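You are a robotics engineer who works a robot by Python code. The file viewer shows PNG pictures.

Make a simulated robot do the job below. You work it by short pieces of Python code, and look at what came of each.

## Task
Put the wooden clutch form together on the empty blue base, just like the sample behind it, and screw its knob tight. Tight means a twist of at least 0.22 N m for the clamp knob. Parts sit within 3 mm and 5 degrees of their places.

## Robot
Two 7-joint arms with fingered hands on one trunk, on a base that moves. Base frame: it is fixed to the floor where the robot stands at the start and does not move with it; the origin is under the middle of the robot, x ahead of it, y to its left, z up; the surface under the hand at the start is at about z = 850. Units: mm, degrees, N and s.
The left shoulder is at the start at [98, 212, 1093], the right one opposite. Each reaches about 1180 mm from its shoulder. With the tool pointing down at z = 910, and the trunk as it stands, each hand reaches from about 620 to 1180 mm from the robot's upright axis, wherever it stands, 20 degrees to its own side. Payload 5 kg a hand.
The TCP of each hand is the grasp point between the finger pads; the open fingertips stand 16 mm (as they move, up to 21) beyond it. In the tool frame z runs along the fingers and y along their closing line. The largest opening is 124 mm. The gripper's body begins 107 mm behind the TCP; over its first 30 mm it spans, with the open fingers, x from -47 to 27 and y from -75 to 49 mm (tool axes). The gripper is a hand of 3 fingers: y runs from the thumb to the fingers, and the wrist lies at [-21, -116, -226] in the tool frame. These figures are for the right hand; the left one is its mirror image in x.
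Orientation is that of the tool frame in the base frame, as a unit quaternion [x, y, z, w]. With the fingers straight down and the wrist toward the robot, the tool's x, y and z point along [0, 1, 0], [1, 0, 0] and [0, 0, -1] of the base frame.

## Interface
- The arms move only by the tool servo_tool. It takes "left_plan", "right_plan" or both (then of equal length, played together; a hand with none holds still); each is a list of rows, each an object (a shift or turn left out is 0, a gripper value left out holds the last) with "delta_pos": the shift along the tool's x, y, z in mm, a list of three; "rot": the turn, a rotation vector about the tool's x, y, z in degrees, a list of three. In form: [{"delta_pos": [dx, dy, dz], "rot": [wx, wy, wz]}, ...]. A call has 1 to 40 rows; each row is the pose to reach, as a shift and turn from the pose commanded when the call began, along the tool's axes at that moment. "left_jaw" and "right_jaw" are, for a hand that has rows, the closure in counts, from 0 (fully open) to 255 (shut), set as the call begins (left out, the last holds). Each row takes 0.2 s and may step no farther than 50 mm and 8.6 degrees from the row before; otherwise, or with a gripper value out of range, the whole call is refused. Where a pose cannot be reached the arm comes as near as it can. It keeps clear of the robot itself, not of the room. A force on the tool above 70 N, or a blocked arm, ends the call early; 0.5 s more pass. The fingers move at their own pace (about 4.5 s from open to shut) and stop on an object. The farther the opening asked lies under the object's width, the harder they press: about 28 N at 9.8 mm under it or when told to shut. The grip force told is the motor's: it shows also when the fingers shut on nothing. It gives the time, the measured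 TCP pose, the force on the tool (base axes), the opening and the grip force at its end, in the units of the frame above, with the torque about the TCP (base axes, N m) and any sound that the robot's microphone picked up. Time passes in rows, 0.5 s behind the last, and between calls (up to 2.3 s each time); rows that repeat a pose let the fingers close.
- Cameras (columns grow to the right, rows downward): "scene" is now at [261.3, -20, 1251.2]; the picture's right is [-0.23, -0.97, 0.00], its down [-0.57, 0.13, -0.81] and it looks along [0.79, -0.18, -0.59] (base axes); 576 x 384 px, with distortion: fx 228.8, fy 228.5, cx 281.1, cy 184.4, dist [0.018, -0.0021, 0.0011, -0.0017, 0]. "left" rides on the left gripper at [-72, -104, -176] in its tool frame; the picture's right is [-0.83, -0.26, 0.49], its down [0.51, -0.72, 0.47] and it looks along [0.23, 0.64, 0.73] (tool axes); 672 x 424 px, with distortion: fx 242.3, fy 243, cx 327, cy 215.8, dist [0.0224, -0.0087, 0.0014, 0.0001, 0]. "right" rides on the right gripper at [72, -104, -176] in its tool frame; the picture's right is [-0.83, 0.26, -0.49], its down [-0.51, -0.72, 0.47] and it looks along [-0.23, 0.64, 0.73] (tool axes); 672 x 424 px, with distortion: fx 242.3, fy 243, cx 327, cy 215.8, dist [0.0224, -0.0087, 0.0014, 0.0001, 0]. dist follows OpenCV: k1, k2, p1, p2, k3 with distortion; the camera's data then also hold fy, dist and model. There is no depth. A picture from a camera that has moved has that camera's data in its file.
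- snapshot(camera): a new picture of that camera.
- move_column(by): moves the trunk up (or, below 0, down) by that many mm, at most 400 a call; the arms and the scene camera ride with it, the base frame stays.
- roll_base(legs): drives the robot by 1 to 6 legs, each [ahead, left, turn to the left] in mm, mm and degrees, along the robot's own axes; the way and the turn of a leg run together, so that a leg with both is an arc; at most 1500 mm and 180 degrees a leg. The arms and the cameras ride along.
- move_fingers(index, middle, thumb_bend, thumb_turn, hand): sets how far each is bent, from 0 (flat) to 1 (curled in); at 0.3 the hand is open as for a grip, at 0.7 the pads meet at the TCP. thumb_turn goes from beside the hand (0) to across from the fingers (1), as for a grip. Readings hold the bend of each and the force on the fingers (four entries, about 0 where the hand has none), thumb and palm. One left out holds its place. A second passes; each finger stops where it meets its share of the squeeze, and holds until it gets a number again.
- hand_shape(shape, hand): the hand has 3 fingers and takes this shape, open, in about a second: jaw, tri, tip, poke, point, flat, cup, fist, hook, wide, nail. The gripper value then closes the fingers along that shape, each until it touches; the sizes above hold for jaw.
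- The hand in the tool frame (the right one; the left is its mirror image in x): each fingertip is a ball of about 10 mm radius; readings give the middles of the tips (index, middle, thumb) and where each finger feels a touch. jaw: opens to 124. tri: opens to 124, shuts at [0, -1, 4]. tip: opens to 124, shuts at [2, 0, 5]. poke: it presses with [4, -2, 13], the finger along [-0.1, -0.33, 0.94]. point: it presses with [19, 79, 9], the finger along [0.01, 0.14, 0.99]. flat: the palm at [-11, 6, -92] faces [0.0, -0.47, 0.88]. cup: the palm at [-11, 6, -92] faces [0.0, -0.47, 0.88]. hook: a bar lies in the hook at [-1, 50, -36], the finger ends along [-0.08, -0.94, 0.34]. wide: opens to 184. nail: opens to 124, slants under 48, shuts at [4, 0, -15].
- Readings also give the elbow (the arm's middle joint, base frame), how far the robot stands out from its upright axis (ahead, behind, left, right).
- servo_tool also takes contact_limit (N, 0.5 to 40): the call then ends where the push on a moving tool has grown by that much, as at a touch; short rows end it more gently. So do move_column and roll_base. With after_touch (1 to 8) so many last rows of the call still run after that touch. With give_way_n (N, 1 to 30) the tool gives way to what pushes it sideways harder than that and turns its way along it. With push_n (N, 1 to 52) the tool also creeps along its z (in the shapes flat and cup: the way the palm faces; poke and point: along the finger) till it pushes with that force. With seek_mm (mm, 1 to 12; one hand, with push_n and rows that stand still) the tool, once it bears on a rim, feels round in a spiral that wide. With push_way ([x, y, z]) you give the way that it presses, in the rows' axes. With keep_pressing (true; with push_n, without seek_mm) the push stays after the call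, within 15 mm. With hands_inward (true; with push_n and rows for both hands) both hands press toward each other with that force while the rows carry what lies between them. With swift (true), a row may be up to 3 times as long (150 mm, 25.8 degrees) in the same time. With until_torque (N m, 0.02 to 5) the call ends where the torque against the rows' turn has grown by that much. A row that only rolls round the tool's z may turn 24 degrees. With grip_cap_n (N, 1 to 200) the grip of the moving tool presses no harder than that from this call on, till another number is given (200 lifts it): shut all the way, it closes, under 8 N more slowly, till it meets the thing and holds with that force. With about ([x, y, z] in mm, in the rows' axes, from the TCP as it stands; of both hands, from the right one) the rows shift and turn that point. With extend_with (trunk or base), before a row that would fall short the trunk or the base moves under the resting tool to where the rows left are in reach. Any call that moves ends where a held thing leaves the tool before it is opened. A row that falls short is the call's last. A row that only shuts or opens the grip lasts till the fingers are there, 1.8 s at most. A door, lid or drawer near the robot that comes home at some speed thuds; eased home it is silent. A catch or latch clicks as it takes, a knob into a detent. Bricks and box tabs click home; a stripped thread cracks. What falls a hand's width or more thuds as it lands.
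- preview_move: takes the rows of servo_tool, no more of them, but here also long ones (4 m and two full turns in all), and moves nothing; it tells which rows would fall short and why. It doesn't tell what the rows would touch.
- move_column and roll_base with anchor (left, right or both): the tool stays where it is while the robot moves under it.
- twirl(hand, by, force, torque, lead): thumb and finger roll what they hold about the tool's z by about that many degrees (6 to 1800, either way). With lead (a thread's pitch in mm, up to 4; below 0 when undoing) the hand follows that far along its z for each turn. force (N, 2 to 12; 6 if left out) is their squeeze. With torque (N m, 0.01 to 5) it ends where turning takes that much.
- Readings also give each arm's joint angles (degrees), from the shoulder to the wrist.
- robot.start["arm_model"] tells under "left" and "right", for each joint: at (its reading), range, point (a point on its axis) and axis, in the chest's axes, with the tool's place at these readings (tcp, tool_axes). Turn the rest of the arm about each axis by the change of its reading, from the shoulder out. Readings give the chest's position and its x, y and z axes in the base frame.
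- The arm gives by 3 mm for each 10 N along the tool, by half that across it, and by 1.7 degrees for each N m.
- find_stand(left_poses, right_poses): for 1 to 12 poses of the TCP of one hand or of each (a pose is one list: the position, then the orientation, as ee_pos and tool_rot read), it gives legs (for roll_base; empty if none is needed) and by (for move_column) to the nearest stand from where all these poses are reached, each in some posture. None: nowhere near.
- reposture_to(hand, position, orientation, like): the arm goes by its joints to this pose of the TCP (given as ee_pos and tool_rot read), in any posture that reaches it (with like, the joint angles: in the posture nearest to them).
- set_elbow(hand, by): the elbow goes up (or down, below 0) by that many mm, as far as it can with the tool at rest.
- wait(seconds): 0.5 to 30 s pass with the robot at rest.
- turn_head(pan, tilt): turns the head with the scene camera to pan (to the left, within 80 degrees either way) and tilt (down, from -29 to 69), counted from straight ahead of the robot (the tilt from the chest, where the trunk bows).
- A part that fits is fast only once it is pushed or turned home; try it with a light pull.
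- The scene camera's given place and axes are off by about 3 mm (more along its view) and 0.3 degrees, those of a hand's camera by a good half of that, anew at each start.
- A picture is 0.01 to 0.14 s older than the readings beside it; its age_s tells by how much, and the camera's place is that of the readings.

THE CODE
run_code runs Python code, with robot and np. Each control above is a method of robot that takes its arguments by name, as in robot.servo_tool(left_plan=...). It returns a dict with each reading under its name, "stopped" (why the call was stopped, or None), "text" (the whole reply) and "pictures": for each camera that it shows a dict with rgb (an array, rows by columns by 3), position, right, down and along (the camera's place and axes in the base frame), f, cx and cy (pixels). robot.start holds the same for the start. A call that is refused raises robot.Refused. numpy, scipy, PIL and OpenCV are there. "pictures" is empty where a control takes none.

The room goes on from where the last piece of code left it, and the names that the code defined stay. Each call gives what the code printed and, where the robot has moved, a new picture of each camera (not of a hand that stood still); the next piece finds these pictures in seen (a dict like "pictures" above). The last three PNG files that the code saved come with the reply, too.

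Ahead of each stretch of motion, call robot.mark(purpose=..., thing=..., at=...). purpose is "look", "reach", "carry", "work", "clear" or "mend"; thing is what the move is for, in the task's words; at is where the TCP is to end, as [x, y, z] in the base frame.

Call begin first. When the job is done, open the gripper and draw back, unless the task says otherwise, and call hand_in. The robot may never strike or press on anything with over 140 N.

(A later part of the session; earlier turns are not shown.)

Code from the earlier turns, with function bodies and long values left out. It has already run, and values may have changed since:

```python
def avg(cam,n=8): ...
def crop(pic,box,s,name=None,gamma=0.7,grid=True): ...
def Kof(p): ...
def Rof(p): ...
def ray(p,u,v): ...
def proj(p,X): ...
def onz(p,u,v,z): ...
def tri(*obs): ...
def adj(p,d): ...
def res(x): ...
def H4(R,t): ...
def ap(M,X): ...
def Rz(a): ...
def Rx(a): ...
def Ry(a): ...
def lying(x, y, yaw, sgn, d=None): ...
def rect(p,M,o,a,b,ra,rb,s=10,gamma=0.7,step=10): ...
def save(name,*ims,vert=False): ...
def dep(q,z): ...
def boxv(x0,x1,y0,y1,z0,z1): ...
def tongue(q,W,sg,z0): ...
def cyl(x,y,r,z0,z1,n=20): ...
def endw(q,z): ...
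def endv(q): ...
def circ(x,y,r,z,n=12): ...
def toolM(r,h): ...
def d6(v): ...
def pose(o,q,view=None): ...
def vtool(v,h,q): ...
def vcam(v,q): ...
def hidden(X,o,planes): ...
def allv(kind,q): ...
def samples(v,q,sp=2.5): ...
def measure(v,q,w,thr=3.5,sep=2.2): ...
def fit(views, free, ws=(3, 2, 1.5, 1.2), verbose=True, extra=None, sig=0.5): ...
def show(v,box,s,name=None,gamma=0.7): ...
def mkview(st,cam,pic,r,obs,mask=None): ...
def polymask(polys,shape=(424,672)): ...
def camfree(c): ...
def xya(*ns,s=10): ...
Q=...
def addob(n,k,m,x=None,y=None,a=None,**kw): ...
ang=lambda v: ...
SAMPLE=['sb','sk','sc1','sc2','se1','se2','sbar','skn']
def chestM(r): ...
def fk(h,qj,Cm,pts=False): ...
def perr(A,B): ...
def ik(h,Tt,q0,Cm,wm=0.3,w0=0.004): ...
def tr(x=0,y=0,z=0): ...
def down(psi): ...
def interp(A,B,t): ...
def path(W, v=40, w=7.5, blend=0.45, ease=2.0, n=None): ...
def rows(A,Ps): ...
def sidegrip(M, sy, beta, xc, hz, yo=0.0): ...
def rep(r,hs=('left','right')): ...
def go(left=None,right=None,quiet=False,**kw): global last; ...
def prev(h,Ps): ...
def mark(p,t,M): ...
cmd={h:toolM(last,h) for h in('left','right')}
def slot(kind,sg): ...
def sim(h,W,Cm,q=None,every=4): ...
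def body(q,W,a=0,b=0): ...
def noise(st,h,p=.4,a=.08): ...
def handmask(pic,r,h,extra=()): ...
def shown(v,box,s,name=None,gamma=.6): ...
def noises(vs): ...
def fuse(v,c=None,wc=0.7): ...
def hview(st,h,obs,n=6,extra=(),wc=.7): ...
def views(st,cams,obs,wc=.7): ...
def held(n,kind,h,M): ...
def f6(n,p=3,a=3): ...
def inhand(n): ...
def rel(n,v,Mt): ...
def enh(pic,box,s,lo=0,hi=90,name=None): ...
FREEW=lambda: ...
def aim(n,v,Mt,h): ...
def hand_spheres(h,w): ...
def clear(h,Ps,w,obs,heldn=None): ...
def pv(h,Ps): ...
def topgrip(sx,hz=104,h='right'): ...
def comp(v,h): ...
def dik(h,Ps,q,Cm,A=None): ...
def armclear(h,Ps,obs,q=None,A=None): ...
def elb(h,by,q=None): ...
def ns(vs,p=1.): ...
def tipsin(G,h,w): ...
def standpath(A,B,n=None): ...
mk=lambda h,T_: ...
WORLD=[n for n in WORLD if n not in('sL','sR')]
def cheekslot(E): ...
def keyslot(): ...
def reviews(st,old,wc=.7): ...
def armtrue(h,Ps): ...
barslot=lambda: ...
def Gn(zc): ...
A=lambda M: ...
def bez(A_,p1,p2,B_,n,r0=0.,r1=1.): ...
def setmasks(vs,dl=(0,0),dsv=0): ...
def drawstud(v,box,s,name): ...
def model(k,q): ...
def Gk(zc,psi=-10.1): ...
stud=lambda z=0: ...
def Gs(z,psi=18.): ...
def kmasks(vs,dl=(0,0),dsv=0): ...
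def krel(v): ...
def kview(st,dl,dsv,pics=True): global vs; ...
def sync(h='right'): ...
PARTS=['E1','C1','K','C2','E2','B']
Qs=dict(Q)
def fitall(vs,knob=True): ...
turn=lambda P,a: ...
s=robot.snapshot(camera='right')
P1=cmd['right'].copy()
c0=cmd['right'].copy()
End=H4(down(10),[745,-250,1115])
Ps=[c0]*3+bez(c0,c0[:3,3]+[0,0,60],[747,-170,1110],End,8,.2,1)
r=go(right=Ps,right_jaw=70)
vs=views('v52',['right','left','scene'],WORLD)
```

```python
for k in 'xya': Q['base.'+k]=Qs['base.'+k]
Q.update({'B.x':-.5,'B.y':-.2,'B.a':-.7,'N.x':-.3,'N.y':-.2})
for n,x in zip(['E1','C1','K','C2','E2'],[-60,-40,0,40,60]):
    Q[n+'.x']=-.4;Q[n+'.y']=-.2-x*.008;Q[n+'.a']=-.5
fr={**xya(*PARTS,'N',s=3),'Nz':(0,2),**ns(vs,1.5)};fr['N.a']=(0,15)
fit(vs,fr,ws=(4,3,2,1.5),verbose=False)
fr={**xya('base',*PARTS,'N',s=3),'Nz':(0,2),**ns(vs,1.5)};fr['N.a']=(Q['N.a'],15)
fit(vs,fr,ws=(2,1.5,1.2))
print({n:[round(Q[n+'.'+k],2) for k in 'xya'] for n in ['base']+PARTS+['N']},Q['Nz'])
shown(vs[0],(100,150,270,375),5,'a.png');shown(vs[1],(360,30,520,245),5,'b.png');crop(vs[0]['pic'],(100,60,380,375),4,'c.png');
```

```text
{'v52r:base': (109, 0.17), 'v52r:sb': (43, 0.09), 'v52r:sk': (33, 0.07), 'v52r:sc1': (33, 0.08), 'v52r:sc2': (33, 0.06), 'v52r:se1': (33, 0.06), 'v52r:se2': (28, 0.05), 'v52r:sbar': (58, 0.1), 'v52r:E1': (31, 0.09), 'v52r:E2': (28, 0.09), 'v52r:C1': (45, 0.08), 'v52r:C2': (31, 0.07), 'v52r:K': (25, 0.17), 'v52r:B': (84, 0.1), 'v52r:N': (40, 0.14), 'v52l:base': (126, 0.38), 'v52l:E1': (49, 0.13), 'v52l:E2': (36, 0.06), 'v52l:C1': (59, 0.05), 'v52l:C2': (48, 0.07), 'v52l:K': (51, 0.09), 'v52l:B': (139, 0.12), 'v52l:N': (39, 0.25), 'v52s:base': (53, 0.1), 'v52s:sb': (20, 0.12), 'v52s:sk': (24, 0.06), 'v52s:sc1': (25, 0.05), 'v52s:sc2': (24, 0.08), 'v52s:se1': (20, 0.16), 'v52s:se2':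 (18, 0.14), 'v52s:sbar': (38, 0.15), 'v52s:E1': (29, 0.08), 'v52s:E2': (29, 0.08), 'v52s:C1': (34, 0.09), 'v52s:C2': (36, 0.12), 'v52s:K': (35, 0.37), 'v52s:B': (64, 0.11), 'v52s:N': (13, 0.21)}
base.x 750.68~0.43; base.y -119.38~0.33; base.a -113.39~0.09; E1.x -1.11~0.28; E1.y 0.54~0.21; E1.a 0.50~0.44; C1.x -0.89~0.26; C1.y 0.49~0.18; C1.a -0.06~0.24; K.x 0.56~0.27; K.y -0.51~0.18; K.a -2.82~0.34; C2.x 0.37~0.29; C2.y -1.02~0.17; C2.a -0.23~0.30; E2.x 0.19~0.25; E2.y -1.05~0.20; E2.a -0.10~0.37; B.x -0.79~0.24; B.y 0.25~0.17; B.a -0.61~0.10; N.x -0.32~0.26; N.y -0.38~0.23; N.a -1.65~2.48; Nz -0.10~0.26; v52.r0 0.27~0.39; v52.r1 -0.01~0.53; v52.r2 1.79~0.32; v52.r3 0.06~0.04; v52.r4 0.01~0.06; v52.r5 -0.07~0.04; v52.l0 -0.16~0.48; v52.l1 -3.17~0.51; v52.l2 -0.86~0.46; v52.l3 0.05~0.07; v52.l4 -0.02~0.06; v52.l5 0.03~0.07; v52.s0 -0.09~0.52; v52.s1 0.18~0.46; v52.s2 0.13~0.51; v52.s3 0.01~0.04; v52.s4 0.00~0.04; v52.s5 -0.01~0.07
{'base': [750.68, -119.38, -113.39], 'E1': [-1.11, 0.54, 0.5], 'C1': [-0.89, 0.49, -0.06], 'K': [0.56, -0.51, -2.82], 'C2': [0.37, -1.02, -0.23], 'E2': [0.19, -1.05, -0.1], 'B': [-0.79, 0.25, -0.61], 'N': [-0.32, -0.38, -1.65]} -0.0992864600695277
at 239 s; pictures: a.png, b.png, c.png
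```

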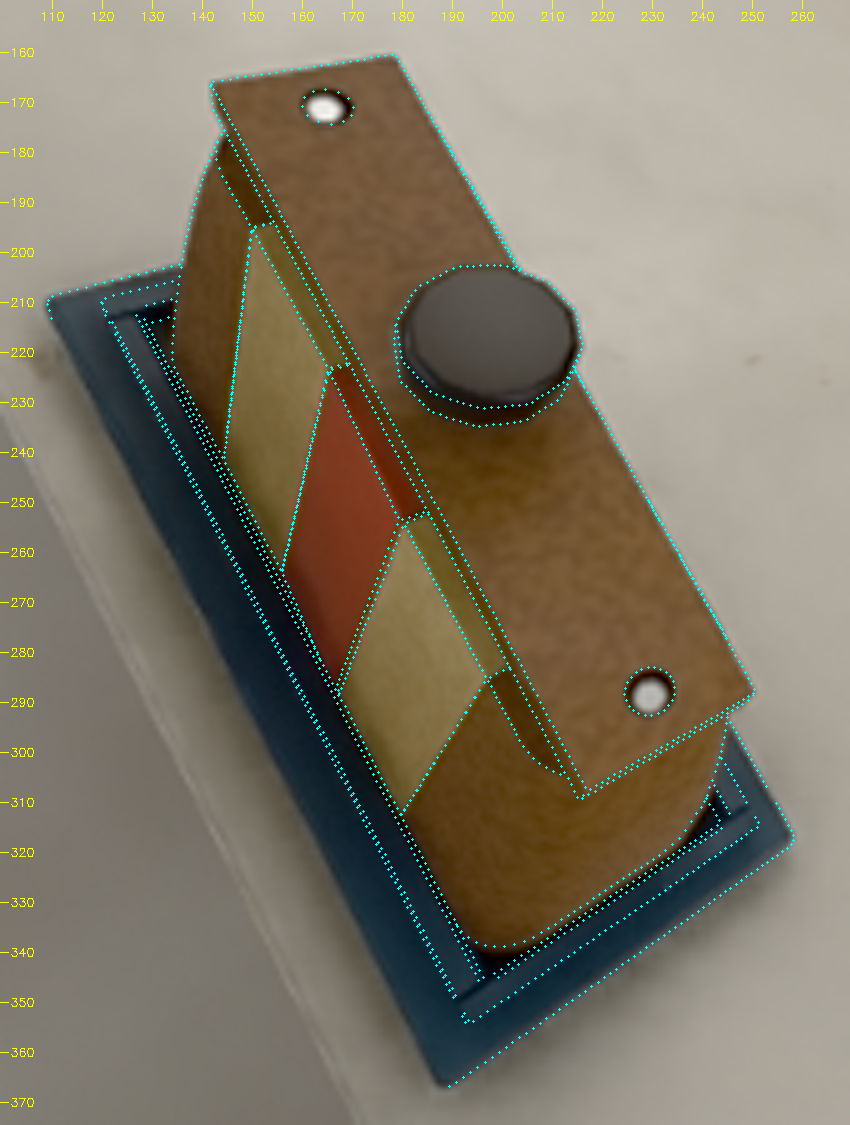

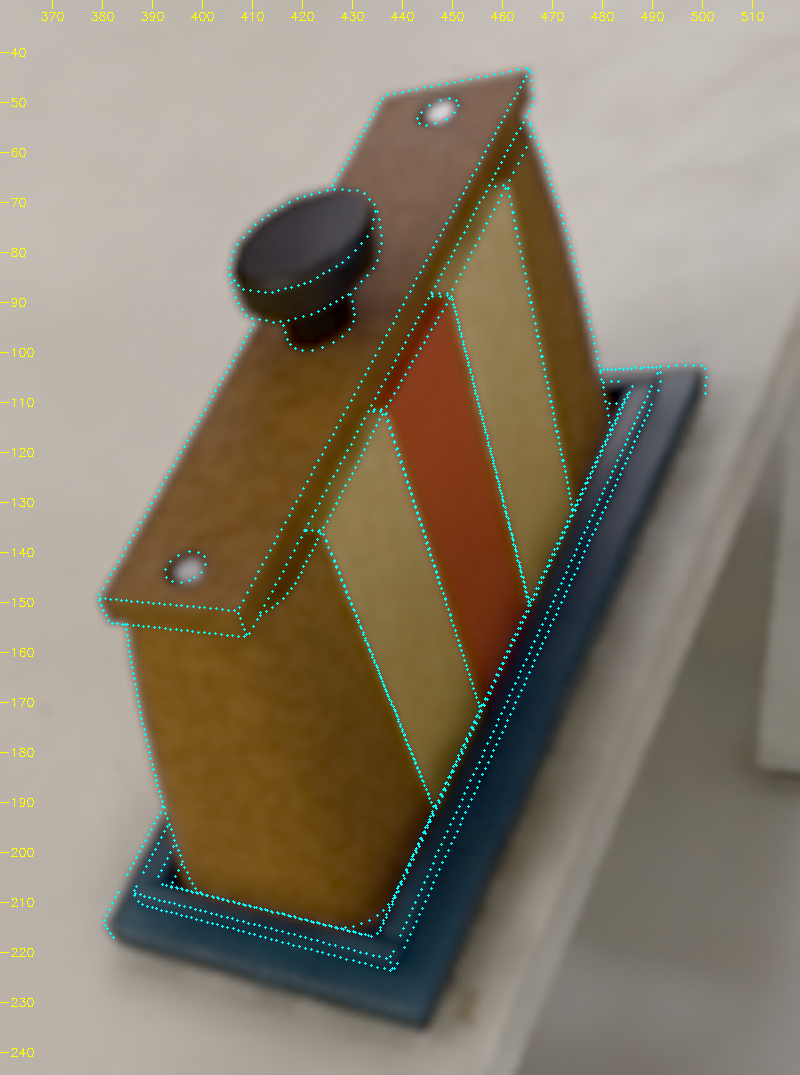

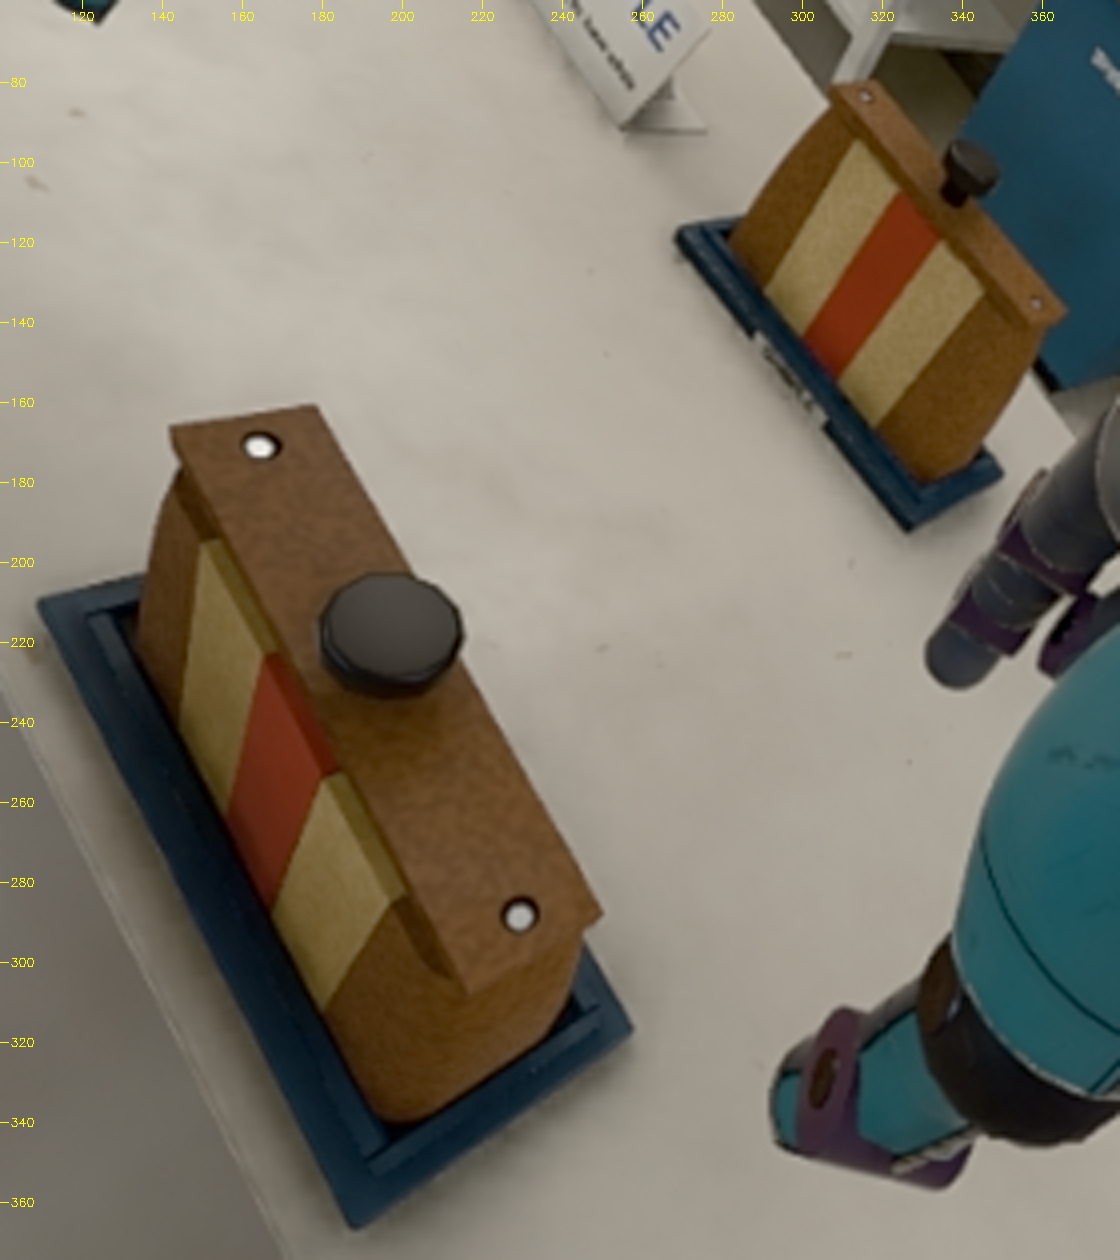

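Request:
hand_in()

```text
Handed in.
```

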